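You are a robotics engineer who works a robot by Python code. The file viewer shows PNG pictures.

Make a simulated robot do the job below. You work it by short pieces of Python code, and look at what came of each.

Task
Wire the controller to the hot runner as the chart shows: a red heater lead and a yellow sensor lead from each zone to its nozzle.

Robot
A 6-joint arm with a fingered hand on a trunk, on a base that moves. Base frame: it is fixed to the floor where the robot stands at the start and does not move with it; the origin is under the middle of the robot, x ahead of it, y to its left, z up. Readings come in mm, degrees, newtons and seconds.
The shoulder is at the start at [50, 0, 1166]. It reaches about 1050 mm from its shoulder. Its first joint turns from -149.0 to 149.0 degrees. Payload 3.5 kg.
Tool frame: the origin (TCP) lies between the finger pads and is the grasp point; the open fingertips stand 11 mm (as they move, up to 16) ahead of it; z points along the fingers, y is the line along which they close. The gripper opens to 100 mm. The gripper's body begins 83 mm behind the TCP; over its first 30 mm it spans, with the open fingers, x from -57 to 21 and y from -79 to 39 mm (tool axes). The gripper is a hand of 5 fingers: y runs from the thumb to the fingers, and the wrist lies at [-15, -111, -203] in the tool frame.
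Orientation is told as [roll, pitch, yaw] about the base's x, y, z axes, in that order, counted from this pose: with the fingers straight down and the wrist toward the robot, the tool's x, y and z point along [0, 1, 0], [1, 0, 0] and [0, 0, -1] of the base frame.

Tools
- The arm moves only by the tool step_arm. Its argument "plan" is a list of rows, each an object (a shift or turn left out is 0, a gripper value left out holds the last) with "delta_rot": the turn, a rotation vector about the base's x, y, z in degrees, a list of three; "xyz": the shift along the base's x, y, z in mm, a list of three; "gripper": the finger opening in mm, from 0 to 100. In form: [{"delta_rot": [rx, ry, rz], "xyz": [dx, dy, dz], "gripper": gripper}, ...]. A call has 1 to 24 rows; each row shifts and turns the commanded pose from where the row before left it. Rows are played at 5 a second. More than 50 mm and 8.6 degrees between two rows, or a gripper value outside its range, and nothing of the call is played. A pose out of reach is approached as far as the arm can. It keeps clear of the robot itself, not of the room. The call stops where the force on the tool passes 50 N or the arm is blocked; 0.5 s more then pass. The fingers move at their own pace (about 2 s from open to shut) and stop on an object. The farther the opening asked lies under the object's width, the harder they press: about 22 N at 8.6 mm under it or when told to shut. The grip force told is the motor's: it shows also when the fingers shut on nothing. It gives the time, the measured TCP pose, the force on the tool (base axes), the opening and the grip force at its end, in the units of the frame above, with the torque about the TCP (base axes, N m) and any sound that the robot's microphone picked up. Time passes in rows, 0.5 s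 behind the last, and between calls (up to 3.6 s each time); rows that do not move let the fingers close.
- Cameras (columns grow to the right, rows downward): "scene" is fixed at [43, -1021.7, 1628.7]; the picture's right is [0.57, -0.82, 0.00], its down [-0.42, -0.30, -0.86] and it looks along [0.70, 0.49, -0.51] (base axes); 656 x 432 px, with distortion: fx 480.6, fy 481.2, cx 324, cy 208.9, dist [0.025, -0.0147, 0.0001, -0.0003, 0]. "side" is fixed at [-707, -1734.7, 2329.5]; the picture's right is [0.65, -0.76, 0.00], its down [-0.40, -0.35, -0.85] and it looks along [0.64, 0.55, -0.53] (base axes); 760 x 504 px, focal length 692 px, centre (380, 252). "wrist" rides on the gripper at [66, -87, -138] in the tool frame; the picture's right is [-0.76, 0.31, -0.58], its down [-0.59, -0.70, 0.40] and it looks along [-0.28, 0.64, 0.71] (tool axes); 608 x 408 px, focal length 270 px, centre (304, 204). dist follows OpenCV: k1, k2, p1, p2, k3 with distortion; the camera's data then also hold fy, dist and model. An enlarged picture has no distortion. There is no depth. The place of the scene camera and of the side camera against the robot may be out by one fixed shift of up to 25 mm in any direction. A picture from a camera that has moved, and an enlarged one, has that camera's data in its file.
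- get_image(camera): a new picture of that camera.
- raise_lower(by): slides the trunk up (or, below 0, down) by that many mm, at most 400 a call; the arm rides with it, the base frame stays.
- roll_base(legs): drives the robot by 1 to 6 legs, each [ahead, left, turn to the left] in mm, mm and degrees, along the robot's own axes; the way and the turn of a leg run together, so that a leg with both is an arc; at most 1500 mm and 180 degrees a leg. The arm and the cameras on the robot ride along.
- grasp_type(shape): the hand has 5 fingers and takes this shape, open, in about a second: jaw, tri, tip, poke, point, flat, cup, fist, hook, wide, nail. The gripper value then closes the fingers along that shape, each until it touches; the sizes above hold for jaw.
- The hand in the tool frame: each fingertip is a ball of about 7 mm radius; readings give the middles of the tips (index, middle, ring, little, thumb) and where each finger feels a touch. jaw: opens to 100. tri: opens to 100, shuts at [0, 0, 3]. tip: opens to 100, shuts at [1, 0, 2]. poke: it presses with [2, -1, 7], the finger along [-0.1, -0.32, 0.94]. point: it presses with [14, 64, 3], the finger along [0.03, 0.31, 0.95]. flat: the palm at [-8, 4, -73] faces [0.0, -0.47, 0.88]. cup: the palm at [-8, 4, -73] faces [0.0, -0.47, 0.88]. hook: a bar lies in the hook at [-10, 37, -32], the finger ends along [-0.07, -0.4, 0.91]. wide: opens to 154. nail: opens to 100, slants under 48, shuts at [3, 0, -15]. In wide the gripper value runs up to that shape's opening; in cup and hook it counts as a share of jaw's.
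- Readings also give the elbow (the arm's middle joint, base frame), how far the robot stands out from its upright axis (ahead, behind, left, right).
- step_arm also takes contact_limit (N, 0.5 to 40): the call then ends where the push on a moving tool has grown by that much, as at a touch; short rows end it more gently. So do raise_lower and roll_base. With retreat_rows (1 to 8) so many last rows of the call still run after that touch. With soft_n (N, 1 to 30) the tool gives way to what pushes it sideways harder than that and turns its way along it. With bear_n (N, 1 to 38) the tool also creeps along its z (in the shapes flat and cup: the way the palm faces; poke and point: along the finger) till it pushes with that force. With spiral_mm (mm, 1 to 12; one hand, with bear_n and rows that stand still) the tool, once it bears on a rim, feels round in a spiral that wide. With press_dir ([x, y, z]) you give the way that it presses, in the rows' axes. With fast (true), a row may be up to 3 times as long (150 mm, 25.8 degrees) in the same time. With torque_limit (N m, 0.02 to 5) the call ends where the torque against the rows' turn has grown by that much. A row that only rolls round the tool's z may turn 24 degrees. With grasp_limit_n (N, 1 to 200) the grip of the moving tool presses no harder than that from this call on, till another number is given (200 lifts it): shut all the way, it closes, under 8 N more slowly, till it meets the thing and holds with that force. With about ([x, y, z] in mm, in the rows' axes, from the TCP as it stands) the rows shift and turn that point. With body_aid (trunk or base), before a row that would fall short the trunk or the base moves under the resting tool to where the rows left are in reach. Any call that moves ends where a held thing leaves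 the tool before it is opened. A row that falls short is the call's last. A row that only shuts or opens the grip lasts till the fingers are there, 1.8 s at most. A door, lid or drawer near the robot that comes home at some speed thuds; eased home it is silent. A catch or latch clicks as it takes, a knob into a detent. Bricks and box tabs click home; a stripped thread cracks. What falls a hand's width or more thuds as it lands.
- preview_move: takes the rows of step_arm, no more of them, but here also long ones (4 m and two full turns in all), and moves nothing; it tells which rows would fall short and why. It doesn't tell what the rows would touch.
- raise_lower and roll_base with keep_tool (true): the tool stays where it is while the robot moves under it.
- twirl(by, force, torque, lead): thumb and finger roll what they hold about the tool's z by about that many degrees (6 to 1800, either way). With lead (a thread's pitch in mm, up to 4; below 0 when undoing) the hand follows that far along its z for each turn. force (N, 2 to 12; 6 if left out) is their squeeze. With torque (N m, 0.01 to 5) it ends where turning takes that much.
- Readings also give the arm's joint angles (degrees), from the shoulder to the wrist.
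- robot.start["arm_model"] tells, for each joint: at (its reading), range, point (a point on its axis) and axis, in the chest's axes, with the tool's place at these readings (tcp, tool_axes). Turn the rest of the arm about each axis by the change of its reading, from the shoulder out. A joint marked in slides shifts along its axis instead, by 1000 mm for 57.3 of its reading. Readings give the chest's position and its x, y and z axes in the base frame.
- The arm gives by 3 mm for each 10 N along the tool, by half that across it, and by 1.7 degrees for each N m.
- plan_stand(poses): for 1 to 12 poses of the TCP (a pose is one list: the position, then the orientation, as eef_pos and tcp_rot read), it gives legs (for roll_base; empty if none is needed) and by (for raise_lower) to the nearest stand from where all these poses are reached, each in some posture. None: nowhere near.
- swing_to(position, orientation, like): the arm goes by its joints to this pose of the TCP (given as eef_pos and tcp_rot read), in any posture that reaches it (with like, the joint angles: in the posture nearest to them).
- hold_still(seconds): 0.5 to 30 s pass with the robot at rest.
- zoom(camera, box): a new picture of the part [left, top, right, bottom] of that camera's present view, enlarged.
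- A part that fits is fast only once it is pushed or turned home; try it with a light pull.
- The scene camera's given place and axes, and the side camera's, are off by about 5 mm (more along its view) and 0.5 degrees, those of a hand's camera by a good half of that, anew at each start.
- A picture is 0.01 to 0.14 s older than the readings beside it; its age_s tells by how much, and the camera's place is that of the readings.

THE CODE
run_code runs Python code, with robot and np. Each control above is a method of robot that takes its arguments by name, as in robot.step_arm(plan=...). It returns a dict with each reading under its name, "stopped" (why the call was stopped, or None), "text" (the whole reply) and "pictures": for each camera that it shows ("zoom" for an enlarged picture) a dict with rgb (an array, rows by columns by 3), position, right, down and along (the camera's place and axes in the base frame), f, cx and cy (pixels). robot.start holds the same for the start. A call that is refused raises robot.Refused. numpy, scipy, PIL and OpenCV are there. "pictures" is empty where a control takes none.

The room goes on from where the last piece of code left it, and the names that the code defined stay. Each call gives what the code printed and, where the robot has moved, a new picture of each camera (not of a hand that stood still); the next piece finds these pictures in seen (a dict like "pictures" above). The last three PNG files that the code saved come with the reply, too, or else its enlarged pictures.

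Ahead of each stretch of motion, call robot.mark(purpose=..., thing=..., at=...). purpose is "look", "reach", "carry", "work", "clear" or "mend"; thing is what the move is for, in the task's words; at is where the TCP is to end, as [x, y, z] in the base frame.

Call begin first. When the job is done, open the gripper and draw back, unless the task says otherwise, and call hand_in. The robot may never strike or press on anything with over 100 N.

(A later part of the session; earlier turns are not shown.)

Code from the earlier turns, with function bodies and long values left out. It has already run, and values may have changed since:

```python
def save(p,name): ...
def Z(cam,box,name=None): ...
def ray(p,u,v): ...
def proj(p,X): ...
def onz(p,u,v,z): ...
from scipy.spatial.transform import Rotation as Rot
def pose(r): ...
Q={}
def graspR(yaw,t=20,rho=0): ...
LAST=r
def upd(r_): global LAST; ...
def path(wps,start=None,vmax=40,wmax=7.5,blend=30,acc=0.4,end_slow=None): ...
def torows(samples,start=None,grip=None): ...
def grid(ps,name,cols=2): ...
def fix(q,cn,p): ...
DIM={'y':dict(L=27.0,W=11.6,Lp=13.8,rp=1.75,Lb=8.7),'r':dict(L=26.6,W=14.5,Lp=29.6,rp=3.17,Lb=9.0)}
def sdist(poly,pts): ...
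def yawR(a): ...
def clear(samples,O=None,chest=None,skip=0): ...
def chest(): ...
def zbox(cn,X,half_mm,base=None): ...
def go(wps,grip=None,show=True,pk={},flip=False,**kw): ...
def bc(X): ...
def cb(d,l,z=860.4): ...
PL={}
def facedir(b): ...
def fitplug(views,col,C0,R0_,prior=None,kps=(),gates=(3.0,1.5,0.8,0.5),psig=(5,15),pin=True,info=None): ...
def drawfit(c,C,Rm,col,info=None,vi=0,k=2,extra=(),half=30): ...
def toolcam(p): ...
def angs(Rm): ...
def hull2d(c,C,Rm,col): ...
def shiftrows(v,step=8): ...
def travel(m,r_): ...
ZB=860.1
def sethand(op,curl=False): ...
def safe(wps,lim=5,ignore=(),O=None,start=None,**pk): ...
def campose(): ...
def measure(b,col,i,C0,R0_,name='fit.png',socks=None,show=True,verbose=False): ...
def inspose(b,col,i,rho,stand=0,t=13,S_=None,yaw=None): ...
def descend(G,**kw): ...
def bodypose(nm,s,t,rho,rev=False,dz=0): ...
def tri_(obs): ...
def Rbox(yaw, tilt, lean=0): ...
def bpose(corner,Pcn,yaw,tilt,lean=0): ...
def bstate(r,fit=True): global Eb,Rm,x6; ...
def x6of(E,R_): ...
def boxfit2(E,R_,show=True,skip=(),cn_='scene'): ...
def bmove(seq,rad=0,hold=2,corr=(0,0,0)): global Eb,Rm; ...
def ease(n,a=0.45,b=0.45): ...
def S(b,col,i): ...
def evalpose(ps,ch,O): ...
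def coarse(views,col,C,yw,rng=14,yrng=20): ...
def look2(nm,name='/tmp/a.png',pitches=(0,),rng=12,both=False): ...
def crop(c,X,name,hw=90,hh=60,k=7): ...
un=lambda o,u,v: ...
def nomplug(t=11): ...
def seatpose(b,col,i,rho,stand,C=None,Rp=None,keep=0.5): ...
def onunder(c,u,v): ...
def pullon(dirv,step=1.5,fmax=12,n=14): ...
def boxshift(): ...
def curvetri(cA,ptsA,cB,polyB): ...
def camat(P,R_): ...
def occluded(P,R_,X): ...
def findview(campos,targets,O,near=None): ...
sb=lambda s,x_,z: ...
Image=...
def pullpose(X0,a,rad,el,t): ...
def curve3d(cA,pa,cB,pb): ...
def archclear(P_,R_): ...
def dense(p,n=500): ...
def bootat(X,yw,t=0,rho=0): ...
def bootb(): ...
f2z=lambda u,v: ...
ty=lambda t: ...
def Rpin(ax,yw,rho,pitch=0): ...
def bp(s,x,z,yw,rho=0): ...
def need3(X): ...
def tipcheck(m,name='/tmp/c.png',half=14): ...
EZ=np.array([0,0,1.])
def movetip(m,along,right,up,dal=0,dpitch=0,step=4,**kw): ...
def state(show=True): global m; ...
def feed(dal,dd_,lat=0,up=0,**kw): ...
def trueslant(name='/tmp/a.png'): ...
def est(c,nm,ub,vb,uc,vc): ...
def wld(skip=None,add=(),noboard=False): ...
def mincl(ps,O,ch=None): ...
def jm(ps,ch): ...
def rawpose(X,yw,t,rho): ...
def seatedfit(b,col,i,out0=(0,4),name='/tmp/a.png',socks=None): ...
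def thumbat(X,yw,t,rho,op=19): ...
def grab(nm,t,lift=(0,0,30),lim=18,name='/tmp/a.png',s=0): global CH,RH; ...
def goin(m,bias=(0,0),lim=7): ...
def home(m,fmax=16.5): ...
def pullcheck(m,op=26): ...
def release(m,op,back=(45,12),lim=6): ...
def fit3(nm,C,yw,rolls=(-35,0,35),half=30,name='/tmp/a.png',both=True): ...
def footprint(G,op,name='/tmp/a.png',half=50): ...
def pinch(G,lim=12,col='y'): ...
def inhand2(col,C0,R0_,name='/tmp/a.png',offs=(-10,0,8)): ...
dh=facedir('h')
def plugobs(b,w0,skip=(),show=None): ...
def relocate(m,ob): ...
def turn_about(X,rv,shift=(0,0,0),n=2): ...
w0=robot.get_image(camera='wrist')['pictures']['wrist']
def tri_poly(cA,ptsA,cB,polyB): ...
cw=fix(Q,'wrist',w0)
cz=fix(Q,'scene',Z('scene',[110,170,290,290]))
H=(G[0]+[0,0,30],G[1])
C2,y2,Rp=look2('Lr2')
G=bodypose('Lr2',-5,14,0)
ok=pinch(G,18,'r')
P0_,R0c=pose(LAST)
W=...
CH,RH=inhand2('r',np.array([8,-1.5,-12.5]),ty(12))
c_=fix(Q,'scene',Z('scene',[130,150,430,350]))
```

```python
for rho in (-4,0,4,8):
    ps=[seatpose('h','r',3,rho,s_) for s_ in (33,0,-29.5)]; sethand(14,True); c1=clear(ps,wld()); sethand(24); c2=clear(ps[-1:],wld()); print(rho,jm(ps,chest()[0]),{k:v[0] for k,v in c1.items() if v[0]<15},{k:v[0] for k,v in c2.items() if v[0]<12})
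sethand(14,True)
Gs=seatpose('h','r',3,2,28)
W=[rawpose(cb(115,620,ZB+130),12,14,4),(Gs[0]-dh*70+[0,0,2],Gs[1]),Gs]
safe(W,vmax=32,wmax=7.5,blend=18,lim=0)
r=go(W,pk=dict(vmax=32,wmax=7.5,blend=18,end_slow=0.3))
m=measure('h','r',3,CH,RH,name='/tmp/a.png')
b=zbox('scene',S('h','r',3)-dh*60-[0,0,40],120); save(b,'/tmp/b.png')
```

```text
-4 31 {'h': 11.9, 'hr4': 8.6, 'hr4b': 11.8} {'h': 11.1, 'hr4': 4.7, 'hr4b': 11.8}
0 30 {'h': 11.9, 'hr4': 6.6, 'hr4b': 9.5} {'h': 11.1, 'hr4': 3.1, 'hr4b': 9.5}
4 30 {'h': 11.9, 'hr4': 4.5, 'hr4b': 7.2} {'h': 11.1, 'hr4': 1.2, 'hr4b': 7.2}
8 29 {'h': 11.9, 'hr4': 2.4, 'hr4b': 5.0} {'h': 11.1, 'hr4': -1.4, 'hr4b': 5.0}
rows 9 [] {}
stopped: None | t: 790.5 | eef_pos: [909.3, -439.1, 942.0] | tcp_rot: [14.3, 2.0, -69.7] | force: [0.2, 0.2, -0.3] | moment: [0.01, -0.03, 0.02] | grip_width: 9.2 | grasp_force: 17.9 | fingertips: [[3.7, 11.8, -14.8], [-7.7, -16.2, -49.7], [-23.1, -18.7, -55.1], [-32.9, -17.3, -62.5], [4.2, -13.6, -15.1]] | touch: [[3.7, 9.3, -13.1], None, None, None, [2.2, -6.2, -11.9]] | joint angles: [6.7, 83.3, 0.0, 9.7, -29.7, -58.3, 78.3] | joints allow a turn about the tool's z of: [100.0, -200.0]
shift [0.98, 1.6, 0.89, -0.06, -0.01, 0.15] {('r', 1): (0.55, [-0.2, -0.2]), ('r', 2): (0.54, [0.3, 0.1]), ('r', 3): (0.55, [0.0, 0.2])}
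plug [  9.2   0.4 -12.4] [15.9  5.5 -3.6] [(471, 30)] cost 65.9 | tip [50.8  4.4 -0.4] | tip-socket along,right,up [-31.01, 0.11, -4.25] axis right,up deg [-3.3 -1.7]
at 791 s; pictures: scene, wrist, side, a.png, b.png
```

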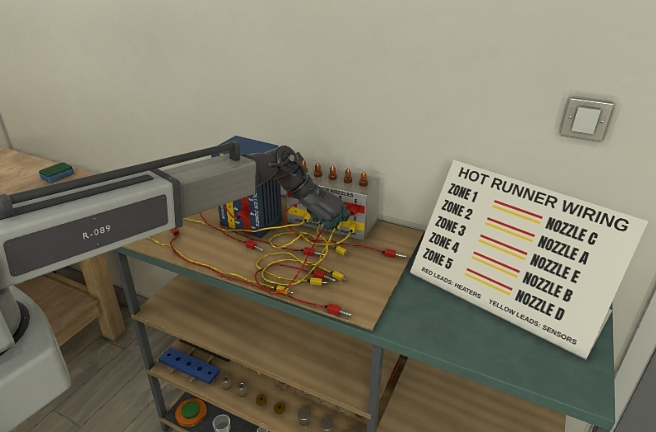

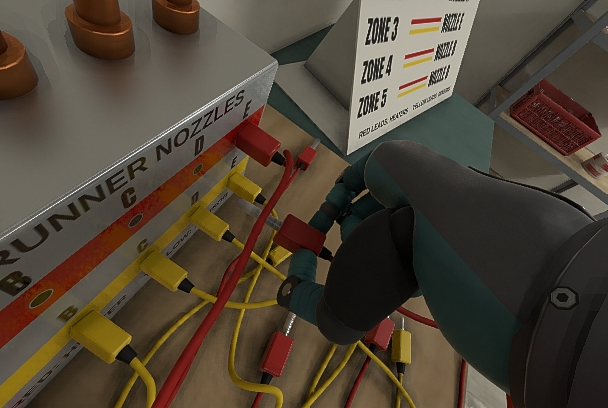

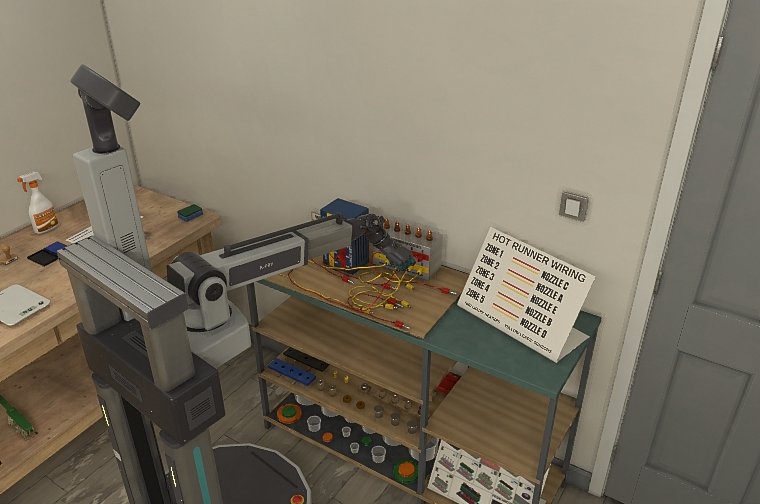

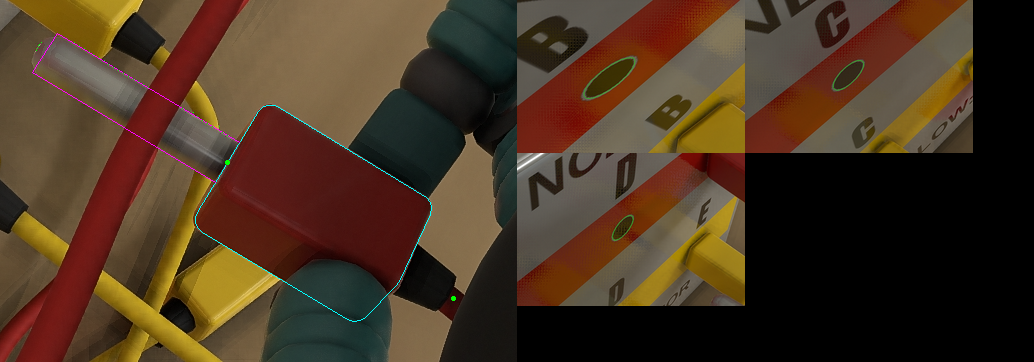

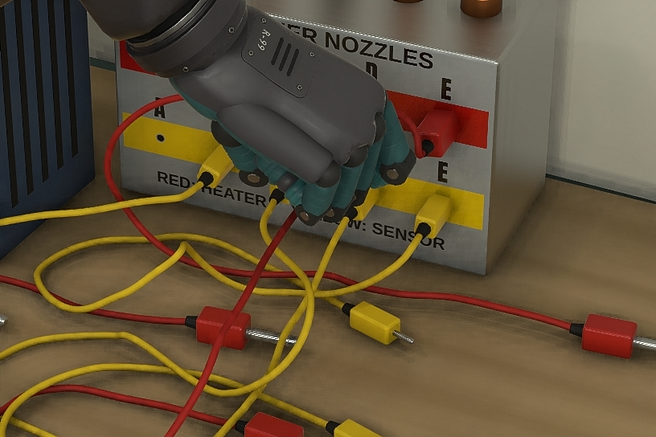

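```python
def scanfit(m,offs=(-9,-6,-3,0,3,6,9),name='/tmp/a.png',pin=True):
    col=m['col']; w0=robot.get_image(camera='wrist')['pictures']['wrist']; ct=toolcam(w0); d=DIM[col]; Lt=d['L']/2+d['Lp']; C0,R0_=m['C'],m['Rm']
    u,v=proj(ct,C0+R0_[:,0]*(Lt-d['L']/2-6)/2); hw=53 if col=='y' else 68; hh=int(round(hw*408/608)); ca=toolcam(Z('wrist',[int(u)-hw,int(v)-hh,int(u)+hw,int(v)+hh]))
    vv=C0-ca['position']; vv/=np.linalg.norm(vv); ax=np.cross(vv,R0_[:,0]); ax/=np.linalg.norm(ax); ims=[]; out=[]
    for o_ in offs:
        R1=Rot.from_rotvec(ax*np.radians(-o_)).as_matrix()@R0_; tgt=R1[:,0]@vv; inf={}
        C,Rm,n=fitplug([ca],col,C0,R1,prior=lambda C_,Rq:[(Rq[:,0]@vv-tgt)/0.001],psig=(3,10),info=inf,gates=(1.5,0.8,0.5),pin=pin)
        pts,ppm,_=inf['sel'][0]; poly,rpx=hull2d(ca,C,Rm,col); rms=np.sqrt(np.mean((sdist(poly,pts)-rpx)**2))/ppm
        print(o_,C.round(1),angs(Rm).round(1),n,'cost',round(inf['cost'],1),'rms',round(rms,3),'tip',(C+Rm[:,0]*Lt).round(1)); out.append((C,Rm))
        if o_ in (offs[0],0,offs[-1]): ims.append(drawfit(ca,C,Rm,col,inf,k=1,half=30))
    ims.append(np.asarray(ca['rgb'])); grid(ims,name); return out
out=scanfit(m)
```

```text
-9 [  9.5   0.6 -12.1] [ 8.7  0.1 -3.5] [(397, 28)] cost 39.4 rms 0.111 tip [52.4  0.7 -5.6]
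-6 [  9.5   0.4 -12.4] [11.1  1.9 -4. ] [(405, 28)] cost 24.8 rms 0.097 tip [52.1  1.8 -4. ]
-3 [  9.3   0.5 -12.3] [13.5  3.7 -3.5] [(456, 30)] cost 64.6 rms 0.196 tip [51.5  3.2 -2.1]
0 [  9.2   0.5 -12.3] [15.9  5.5 -3.6] [(467, 29)] cost 62.9 rms 0.139 tip [50.8  4.5 -0.3]
3 [  8.7   1.  -11.6] [18.3  7.4 -2.4] [(432, 29)] cost 71.2 rms 0.177 tip [49.6  6.2  2. ]
6 [  8.7   0.9 -11.8] [20.7  9.3 -3.1] [(397, 24)] cost 59.9 rms 0.183 tip [48.8  7.4  3.6]
9 [  9.1   0.2 -12.7] [23.1 11.3 -5.5] [(374, 24)] cost 54.7 rms 0.193 tip [48.3  8.   4.4]
at 791 s; pictures: a.png
```

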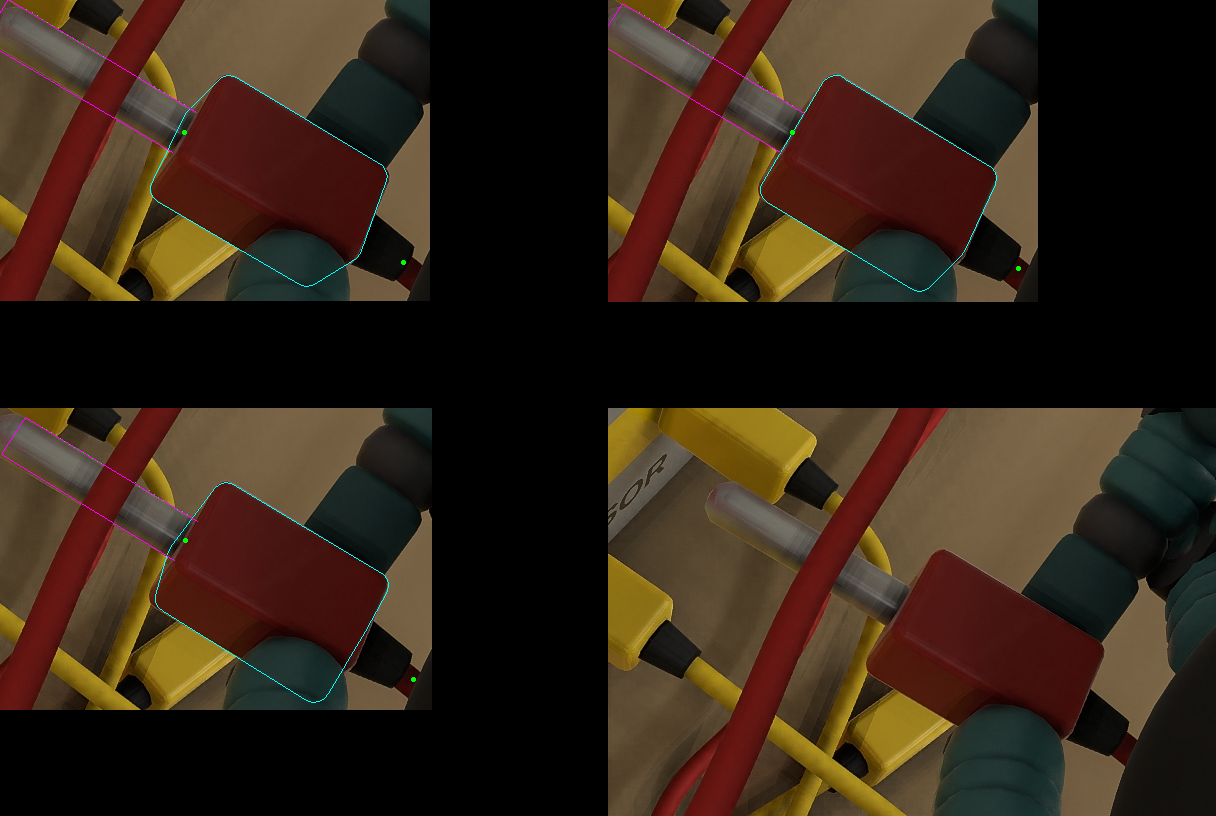

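```python
def scanbest(col,C0,R0_,t0=None,name='/tmp/a.png',verbose=False):
    w0=robot.get_image(camera='wrist')['pictures']['wrist']; ct=toolcam(w0); d=DIM[col]; Lt=d['L']/2+d['Lp']
    u,v=proj(ct,C0+R0_[:,0]*(Lt-d['L']/2-6)/2); hw=53 if col=='y' else 68; hh=int(round(hw*408/608)); ca=toolcam(Z('wrist',[int(u)-hw,int(v)-hh,int(u)+hw,int(v)+hh]))
    C0,R0_,_=fitplug([ca],col,C0,R0_,psig=(2,6),gates=(4,2.5,1.5,0.8))
    ft=np.array(LAST['fingertips']); y0=-np.degrees(np.arctan2(ft[0][0]-ft[4][0],ft[0][1]-ft[4][1]))
    vv=C0-ca['position']; vv/=np.linalg.norm(vv); ax=np.cross(vv,R0_[:,0]); ax/=np.linalg.norm(ax); res=[]
    def one(o_,sg):
        R1=Rot.from_rotvec(ax*np.radians(-o_)).as_matrix()@R0_; tgt=R1[:,0]@vv; inf={}
        C,Rm,n=fitplug([ca],col,C0,R1,prior=lambda C_,Rq:[(Rq[:,0]@vv-tgt)/sg],psig=(2.5,10),info=inf,gates=(1.2,0.7,0.5)); a_=angs(Rm)
        sc=inf['cost']-0.12*n[0][0]+0.5*((a_[1]-y0)/1.5)**2+(0 if t0 is None else 0.5*((a_[0]-t0)/2.5)**2)
        if verbose: print(o_,C.round(1),a_.round(1),n,round(inf['cost'],1),round(sc,1))
        return (sc,o_,C,Rm,n,inf)
    res=[one(o_,0.002) for o_ in (-12,-9,-6,-3,0,3,6,9)]; b=min(res,key=lambda t:t[0]); res.append(one(b[1],0.02)); _,o_,C,Rm,n,inf=min(res,key=lambda t:t[0])
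    print('in hand',C.round(1),angs(Rm).round(1),n,'cost',round(inf['cost'],1),'tips yaw',round(y0,1),'scores',[round(t[0]) for t in res])
    if name: grid([drawfit(ca,C,Rm,col,inf,k=1,half=26 if col=='y' else 38)],name,cols=1)
    return C,Rm
def update(m,refit_=True,**k):
    global CH,RH
    if refit_: CH,RH=scanbest(m['col'],m['C'],m['Rm'],**k); m['C'],m['Rm']=CH,RH
    d=DIM[m['col']]; m['tip']=m['C']+m['Rm'][:,0]*(d['L']/2+d['Lp']); Pc,Rc,Pn,Rn=campose(); m['P'],m['R'],m['P0']=Pc,Rc,Pn
    m['e']=e=Pc+Rc@m['tip']-m['sock']; m['A']=A=Rc@m['Rm'][:,0]; dd=facedir(m['b']); U=yawR(Q[m['b']+'a'])[:,0]
    print('tip-socket along,right,up',np.round([e@dd,e@U,e[2]],2).tolist(),'axis right,up',np.degrees([A@U,A[2]]).round(1))
def square(m,stand,up=0.5):
    """turn the hand so that the plug's axis is the socket's, advancing to 'stand'"""
    dd=facedir(m['b']); tgt=dd+EZ*np.radians(up); ax=np.cross(m['A'],tgt/np.linalg.norm(tgt)); Rn=Rot.from_rotvec(ax).as_matrix()@m['R']; Pn=m['sock']-dd*stand-Rn@m['tip']
    rows=torows(path([(Pn,Rn)],start=(m['P'],m['R']),vmax=7,wmax=3),start=(m['P'],m['R'])); r=upd(robot.step_arm(plan=rows)); assert not r['stopped']; return r
update(m,t0=12,name=None)
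robot.mark(purpose='work',thing='red heater lead into nozzle D',at=[float(x) for x in seatpose('h','r',3,2,-29.5)[0]])
square(m,15); update(m,t0=12)
```

```text
in hand [  9.5   0.4 -12.4] [11.1  1.9 -4. ] [(403, 29)] cost 23.1 tips yaw 1.1 scores [17, -7, -25, 7, 14, 32, 31, 35, 22]
tip-socket along,right,up [-31.0, -2.4, -0.4] axis right,up [-6.6  3.2]
in hand [  8.3  -0.4 -12.2] [14.7 -3.7 -3.2] [(361, 37)] cost 15.1 tips yaw -4.4 scores [-2, -20, -27, -5, 35, 33, 44, 39, -28]
tip-socket along,right,up [-15.94, -5.66, -4.03] axis right,up [-5.8 -2.9]
at 792 s; pictures: scene, wrist, side, a.png
```

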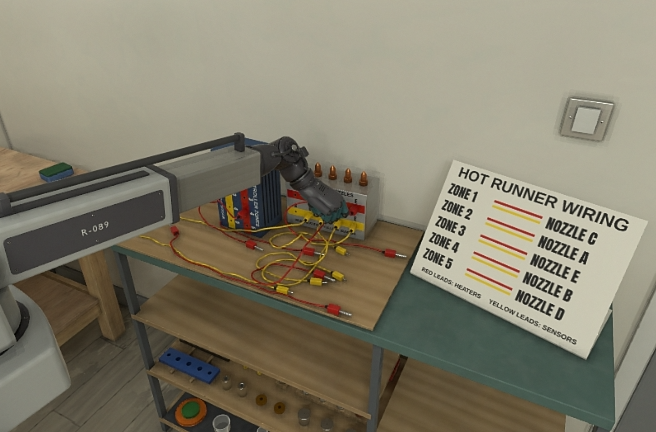

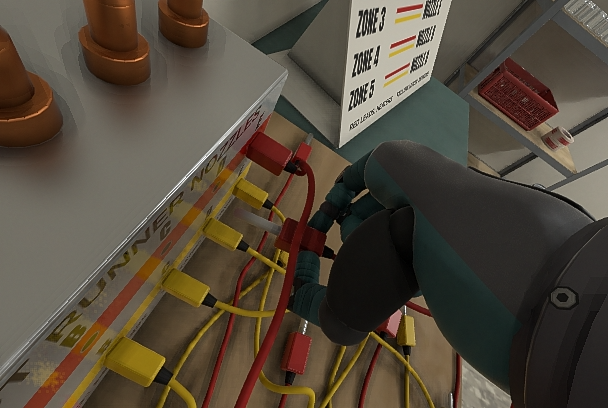

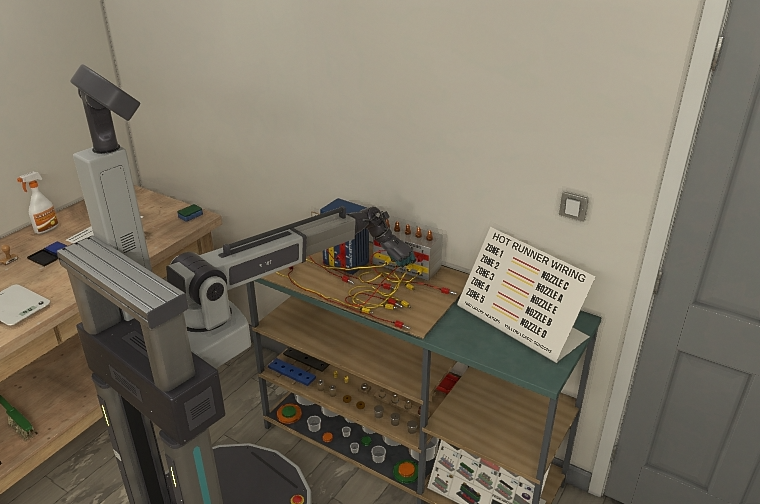

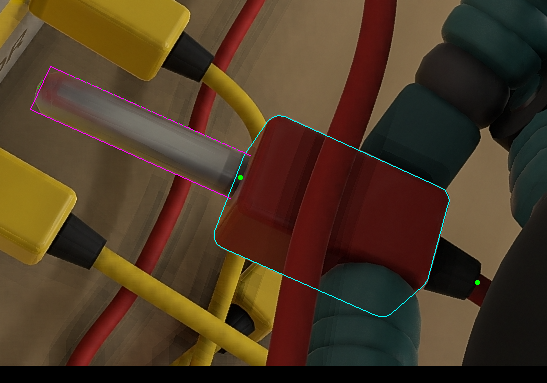

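```python
square(m,7); update(m,t0=12,verbose=True)
```

```text
-12 [  8.9  -0.9 -12.8] [ 9.9 -6.7 -4.3] [(344, 37)] 27.9 -11.9
-9 [  8.2  -0.2 -11.9] [12.5 -5.1 -2.7] [(359, 33)] 38.3 -4.7
-6 [ 7.   1.2 -9.9] [15.  -3.4  1.5] [(374, 32)] 42.9 -1.0
-3 [ 6.5  1.8 -9.3] [17.5 -1.7  3.9] [(416, 32)] 50.6 4.8
0 [  7.4   0.5 -11. ] [20.   0.  -0.6] [(427, 34)] 56.2 14.4
3 [ 6.5  1.5 -9.7] [22.4  1.8  2.8] [(387, 34)] 55.2 26.0
6 [  7.2   0.4 -11.1] [24.8  3.7 -1.7] [(377, 36)] 68.0 50.6
9 [  8.   -0.6 -12.5] [27.3  5.7 -5. ] [(328, 37)] 42.0 44.3
-12 [  8.9  -1.  -12.9] [12.3 -5.2 -4.5] [(349, 37)] 22.6 -19.1
in hand [  8.9  -1.  -12.9] [12.3 -5.2 -4.5] [(349, 37)] cost 22.6 tips yaw -4.4 scores [-12, -5, -1, 5, 14, 26, 51, 44, -19]
tip-socket along,right,up [-6.43, -1.77, 1.95] axis right,up [-1.5  3. ]
at 793 s; pictures: scene, wrist, side, a.png
```

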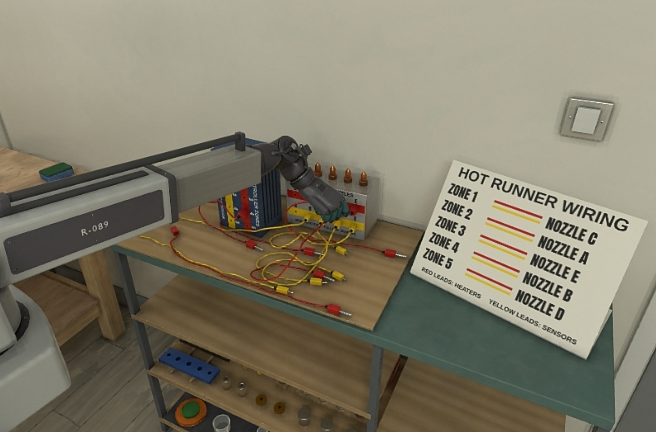

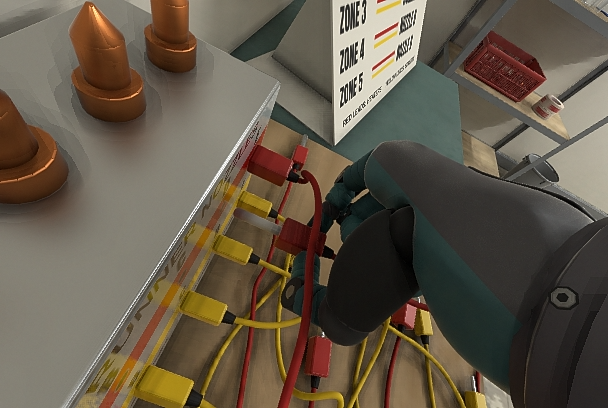

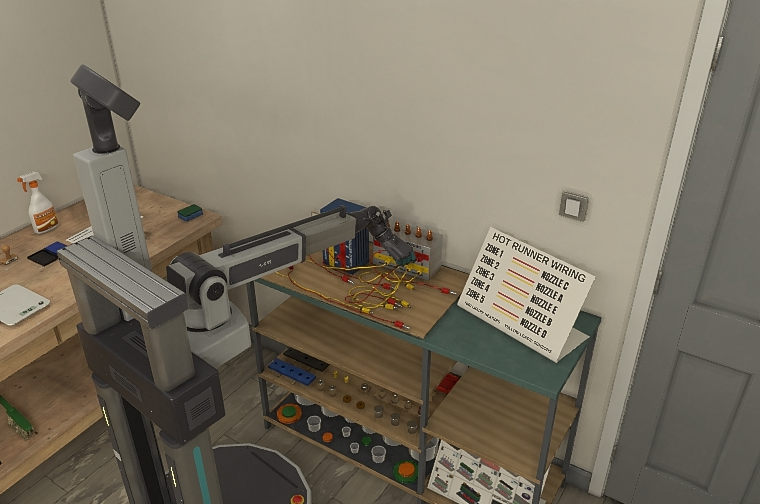

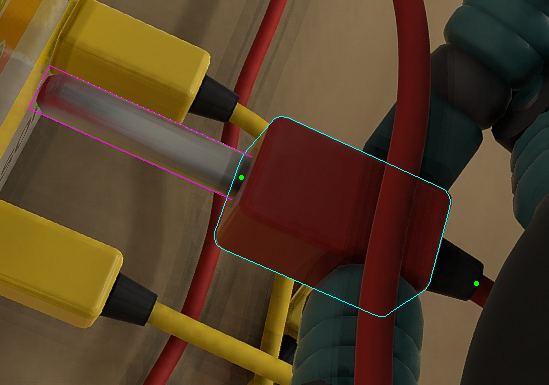

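```python
r,dp=goin(m)
print(r['moment'],r['fingertips'][0],r['fingertips'][4])
a=zbox('wrist',S('h','r',3)-dh*15,30); save(a,'/tmp/a.png')
```

```text
depth 15.2 [-6.4, -0.2, -1.3] None None
[0.04, -0.07, -0.05] [4.2, 12.3, -14.7] [0.8, -12.6, -14.9]
at 795 s; pictures: scene, wrist, side, a.png
```

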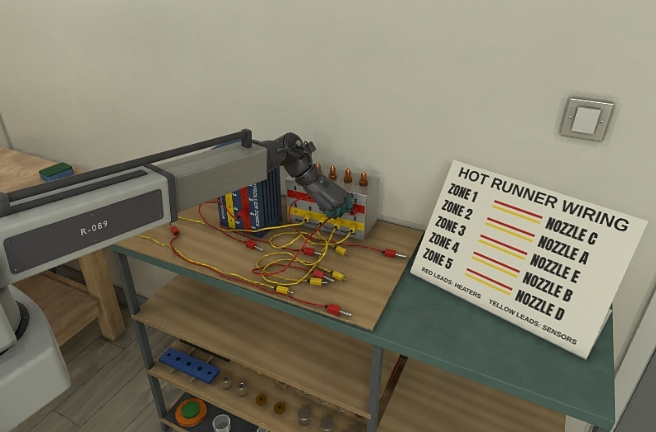

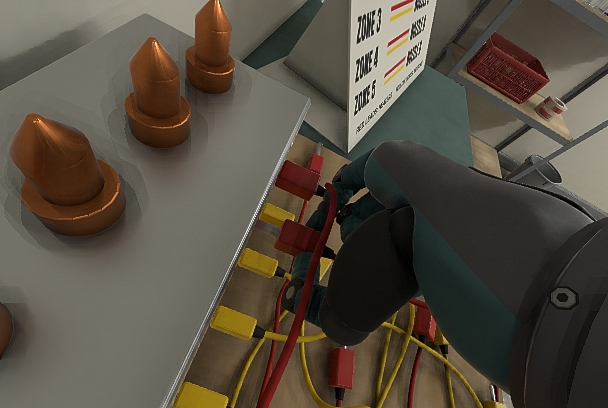

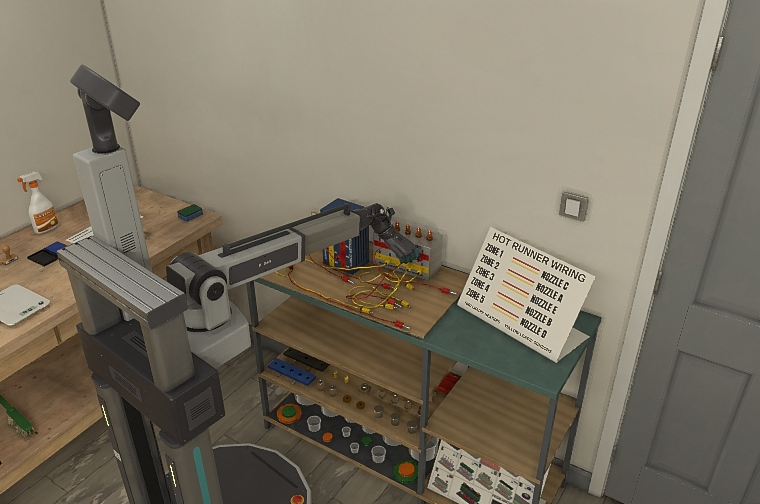

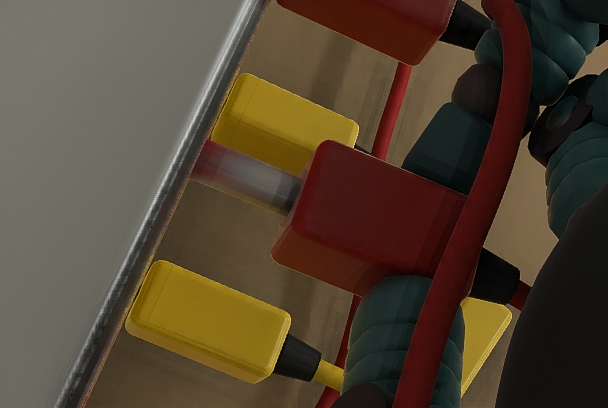

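```python
sn=home(m); print('snap',sn,LAST['moment'],LAST.get('touch'))
a=zbox('wrist',S('h','r',3)-dh*20,35); b=zbox('scene',S('h','r',3),50); grid([a,b],'/tmp/a.png')
```

```text
depth 28.3 [-14.0, -1.1, -0.8] None None
depth 31.1 [-15.2, -0.5, 0.2] None None
depth 34.0 [-15.0, -0.9, -0.5] None None
depth 35.0 [-15.3, -1.6, -0.1] None None
depth 37.7 [-15.5, -1.8, -1.6] snap None
snap True [-0.01, -0.3, -0.24] [[2.1, 8.6, -13.1], None, None, None, [0.9, -6.6, -12.0]]
at 799 s; pictures: scene, wrist, side, a.png
```

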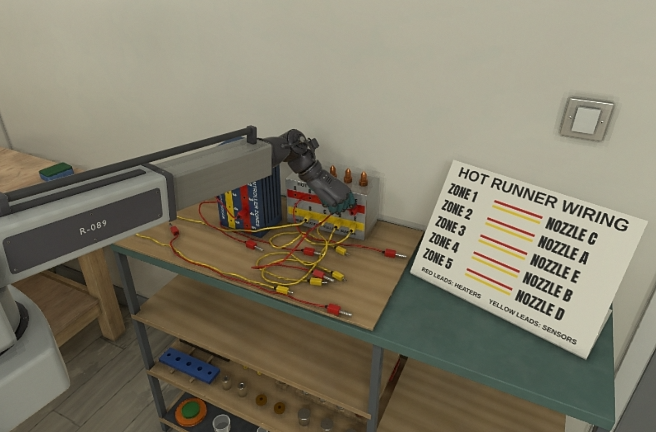

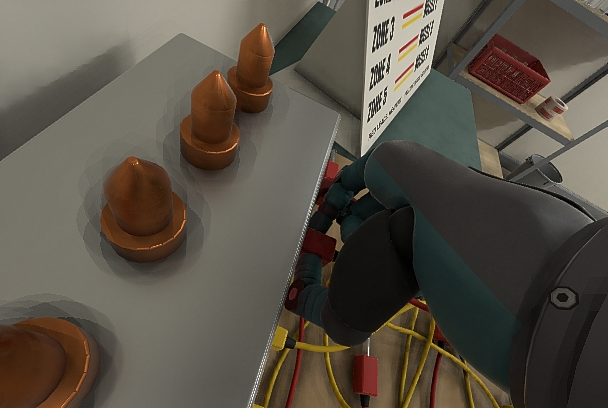

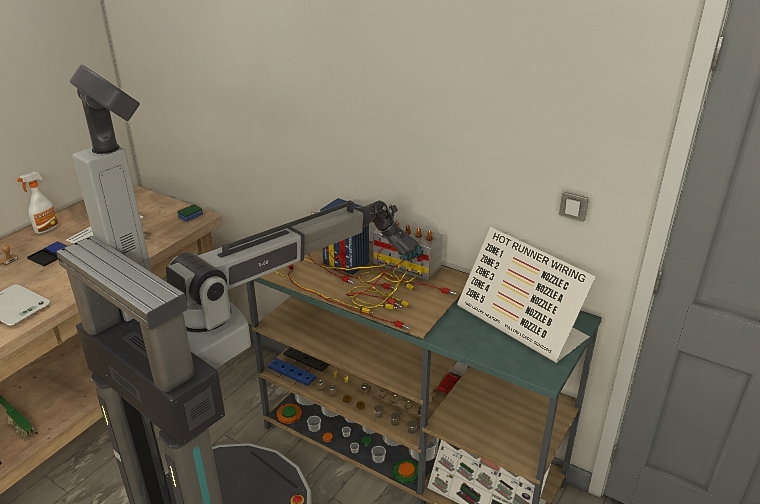

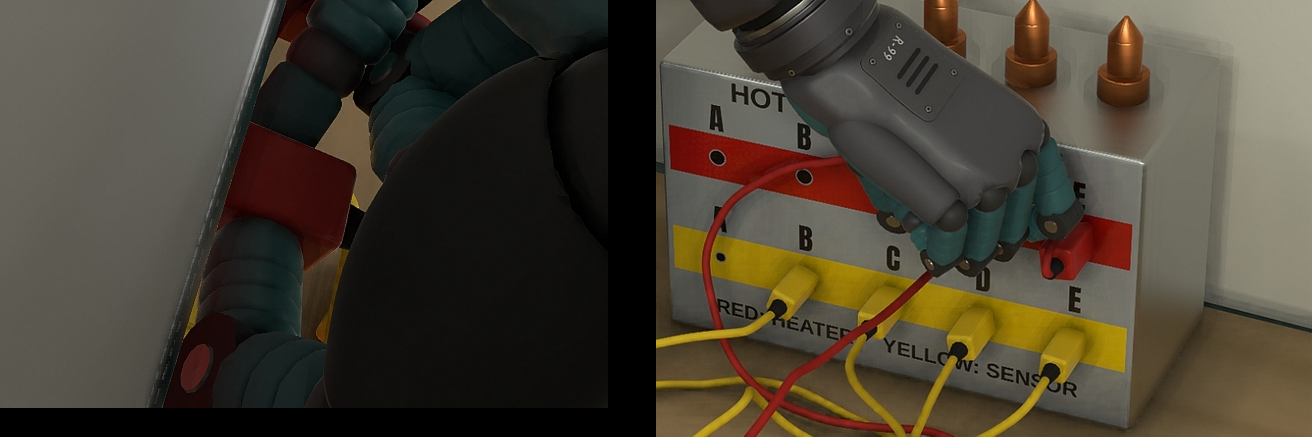

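```python
r=upd(robot.step_arm(plan=shiftrows(dh*2.2,2.2))); print(round(travel(m,r),1),r['force'],r.get('heard'))
f=pullcheck(m); r=release(m,24,back=(62,8))
w0=robot.get_image(camera='wrist')['pictures']['wrist']; ob=plugobs('h',w0,show='/tmp/a.png')
b=zbox('scene',S('h','r',3)-dh*60-[0,0,40],130); save(b,'/tmp/b.png')
```

```text
38.9 [-18.7, -0.7, -2.2] None
pull 2.9 depth 38.9 -> 35.5 [2.7, 1.4, -0.4] None
back [915.1, -436.6, 953.2] [-0.5, 1.1, -0.3] None
('r', 3) off along,right,up [2.19, -1.13, 0.48] roll -1 [(584, 0)] 53.6
('r', 4) off along,right,up [2.2, -0.62, -0.1] roll -7 [(450, 0)] 25.7
('y', 1) off along,right,up [2.05, -1.43, 0.02] roll -29 [(627, 0)] 30.0
('y', 2) off along,right,up [2.26, -0.88, 0.27] roll -24 [(536, 0)] 16.9
('y', 3) off along,right,up [2.19, -1.1, 0.44] roll -9 [(495, 0)] 23.0
('y', 4) off along,right,up [2.36, -0.88, -0.02] roll 4 [(277, 0)] 21.4
at 805 s; pictures: scene, wrist, side, a.png, b.png
```

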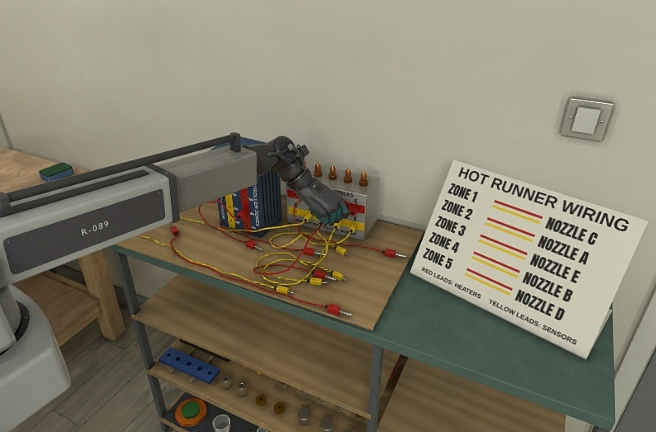

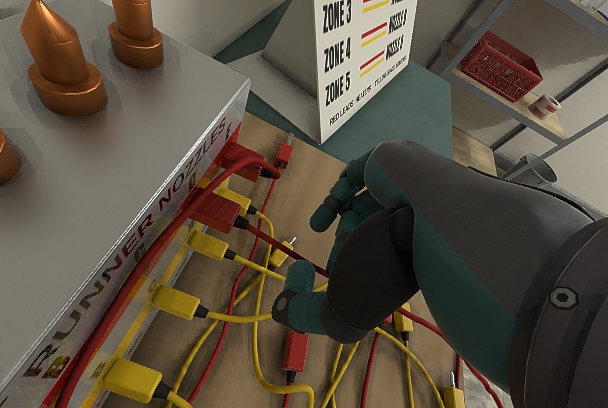

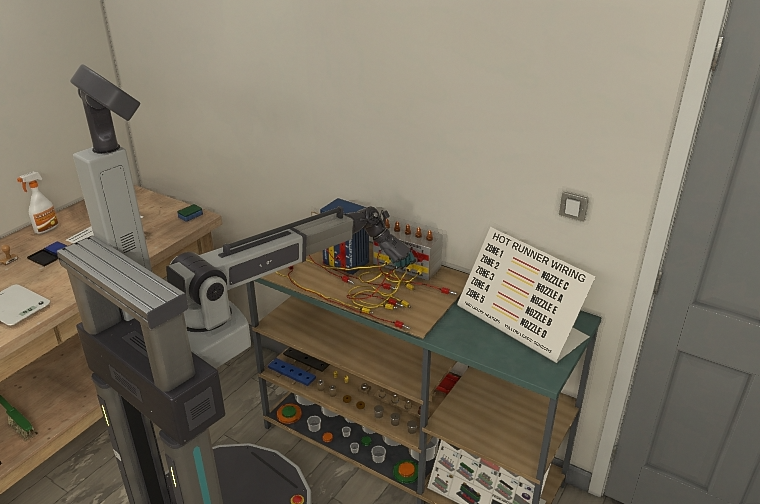

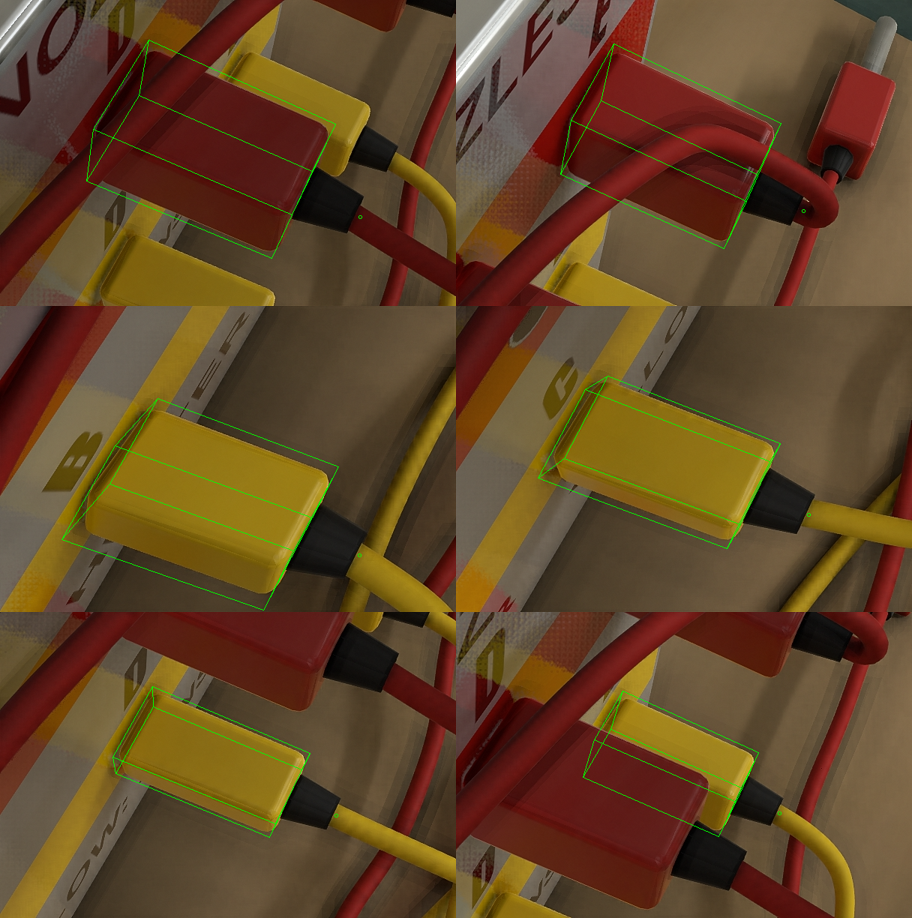

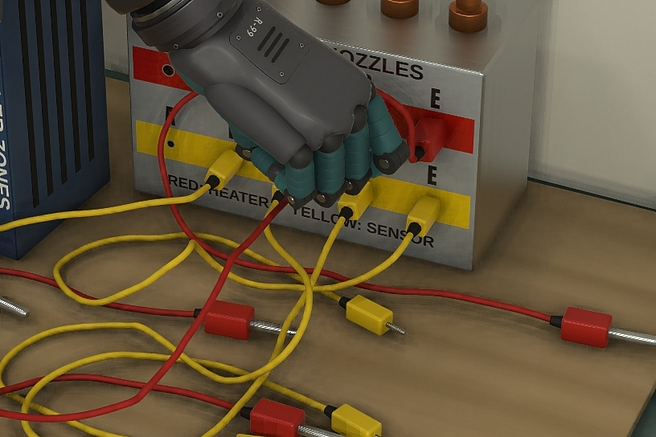

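```python
sethand(25); G=bodypose('Lr1',-6,14,0); H=(G[0]+[0,0,30],G[1]); print(evalpose([G,H],chest()[0],wld('Lr1')))
P0_,R0c=pose(LAST)
W=[(P0_+[-30,-4,36],R0c),(cb(125,450,1005),graspR(25,13,6)),(cb(118,270,985),graspR(55,14,2)),(cb(105,150,930),H[1]),H]
safe(W,ignore=('Lr1','board'),vmax=42,wmax=8.4)
robot.mark(purpose='reach',thing='red heater lead for nozzle C',at=[float(x) for x in G[0]])
r=go(W,grip=25,pk=dict(vmax=42,wmax=8.4),show=False)
C2,y2,Rp=look2('Lr1')
c_=fix(Q,'scene',Z('scene',[130,150,430,350])); Image.fromarray(np.asarray(c_['rgb'])).resize((1312,874),Image.LANCZOS).save('/tmp/b.png')
```

```text
(33, np.float64(1.4), 73, (1.5, 'board', 3), array([-28., -42.,  68.]))
rows 15 [] {}
Lr1 was [729.2 -36.5] 70.1 now [730.2 -37.6 868.4] pitch,yaw,roll [ 0.1 69.1  0.7] [(379, 37)] 34.7
at 810 s; pictures: scene, wrist, side, a.png, b.png
```

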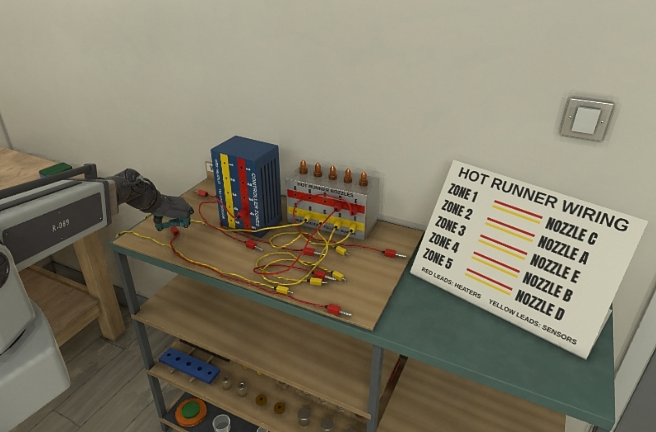

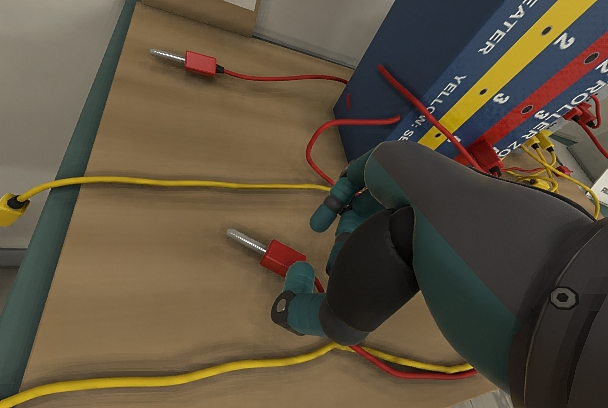

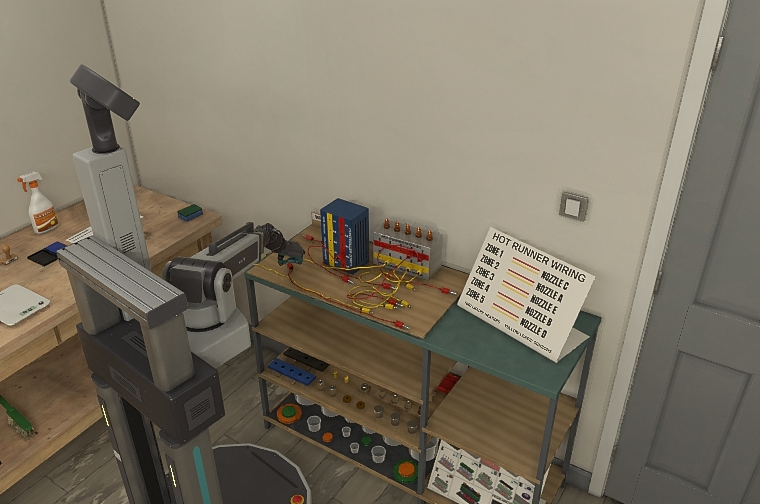

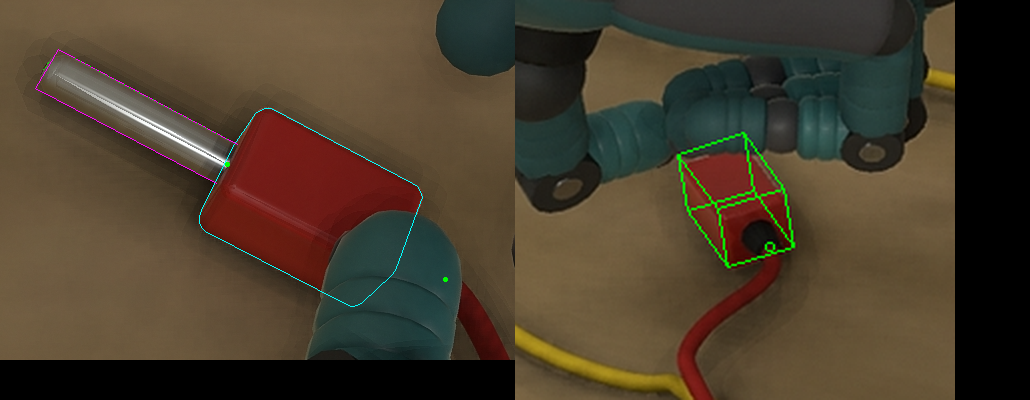

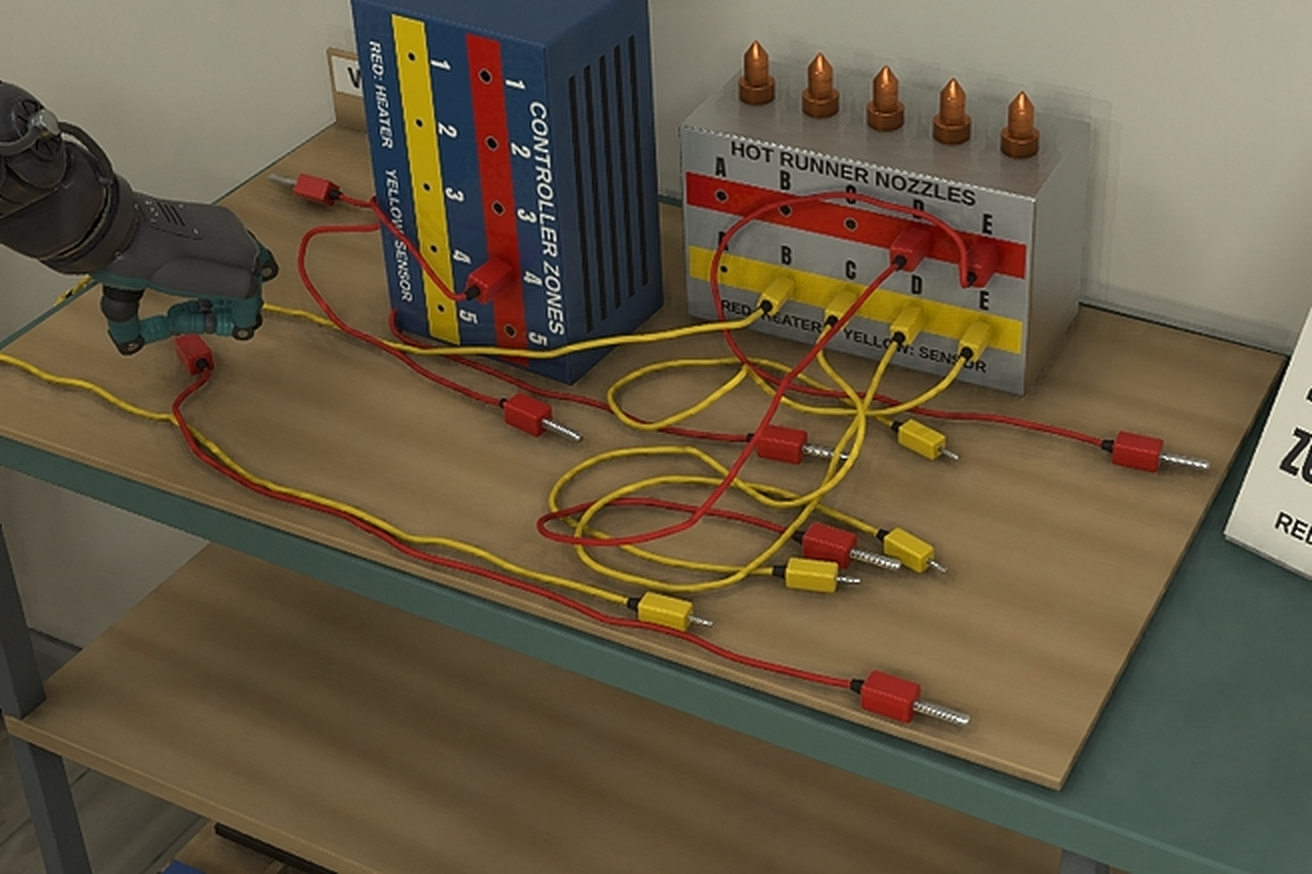

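```python
PL['Lr1']=(C2,y2); G=bodypose('Lr1',-6,14,0)
r=descend(G)
ok=pinch(G,21,'r'); print(ok); assert ok
PL.pop('Lr1'); sethand(14,True)
robot.mark(purpose='carry',thing='red heater lead into nozzle C',at=[float(x) for x in inspose('h','r',2,4)[0]])
P0_,R0c=pose(LAST)
CH,RH=np.array([9.5,-0.5,-12.5]),Rot.from_euler('z',-3,degrees=True).as_matrix()@ty(11.5)
for rho in (0,4,8):
    ps=[seatpose('h','r',2,rho,s_) for s_ in (33,0,-34)]; c1=clear(ps,wld()); print(rho,jm(ps,chest()[0]),{k:v[0] for k,v in c1.items() if v[0]<15})
Gs=seatpose('h','r',2,4,26)
W=[(P0_+[0,0,14],R0c),rawpose(cb(100,160,ZB+80),62,14,0),rawpose(cb(105,290,ZB+165),38,14,3),rawpose(cb(95,520,ZB+190),14,14,5),(Gs[0]-dh*70+[0,0,25],Gs[1]),(Gs[0]-dh*25+[0,0,2],Gs[1]),Gs]
safe(W,vmax=40,wmax=7.5,blend=22,ignore=('board',),lim=2)
r=go(W,pk=dict(vmax=40,wmax=7.5,blend=22,acc=0.3))
m=measure('h','r',2,CH,RH,name='/tmp/b.png'); m['C'],m['Rm']=CH,RH; update(m,t0=11.5)
b=zbox('scene',S('h','r',2)-dh*120-[0,0,70],160); save(b,'/tmp/c.png')
```

```text
down [725.0, -43.4, 853.1] [1.1, 0.7, 3.1] [[-2.4, 18.0, -6.0], None, None, None, [-1.3, -22.3, -7.0]] None
err [-1.3 -0.6 -1.4]
closed 17.2 [-1.0, 0.4, 3.6] [[-0.7, 11.8, -7.8], None, None, None, [-2.1, -16.3, -6.8]] [4.3, 14.5, -15.6] [1.9, -16.6, -15.2]
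False
Traceback (most recent call last):
  File "code384", line 3, in <module>
    ok=pinch(G,21,'r'); print(ok); assert ok
                                          ^^
AssertionError
at 812 s; pictures: scene, wrist, side
```

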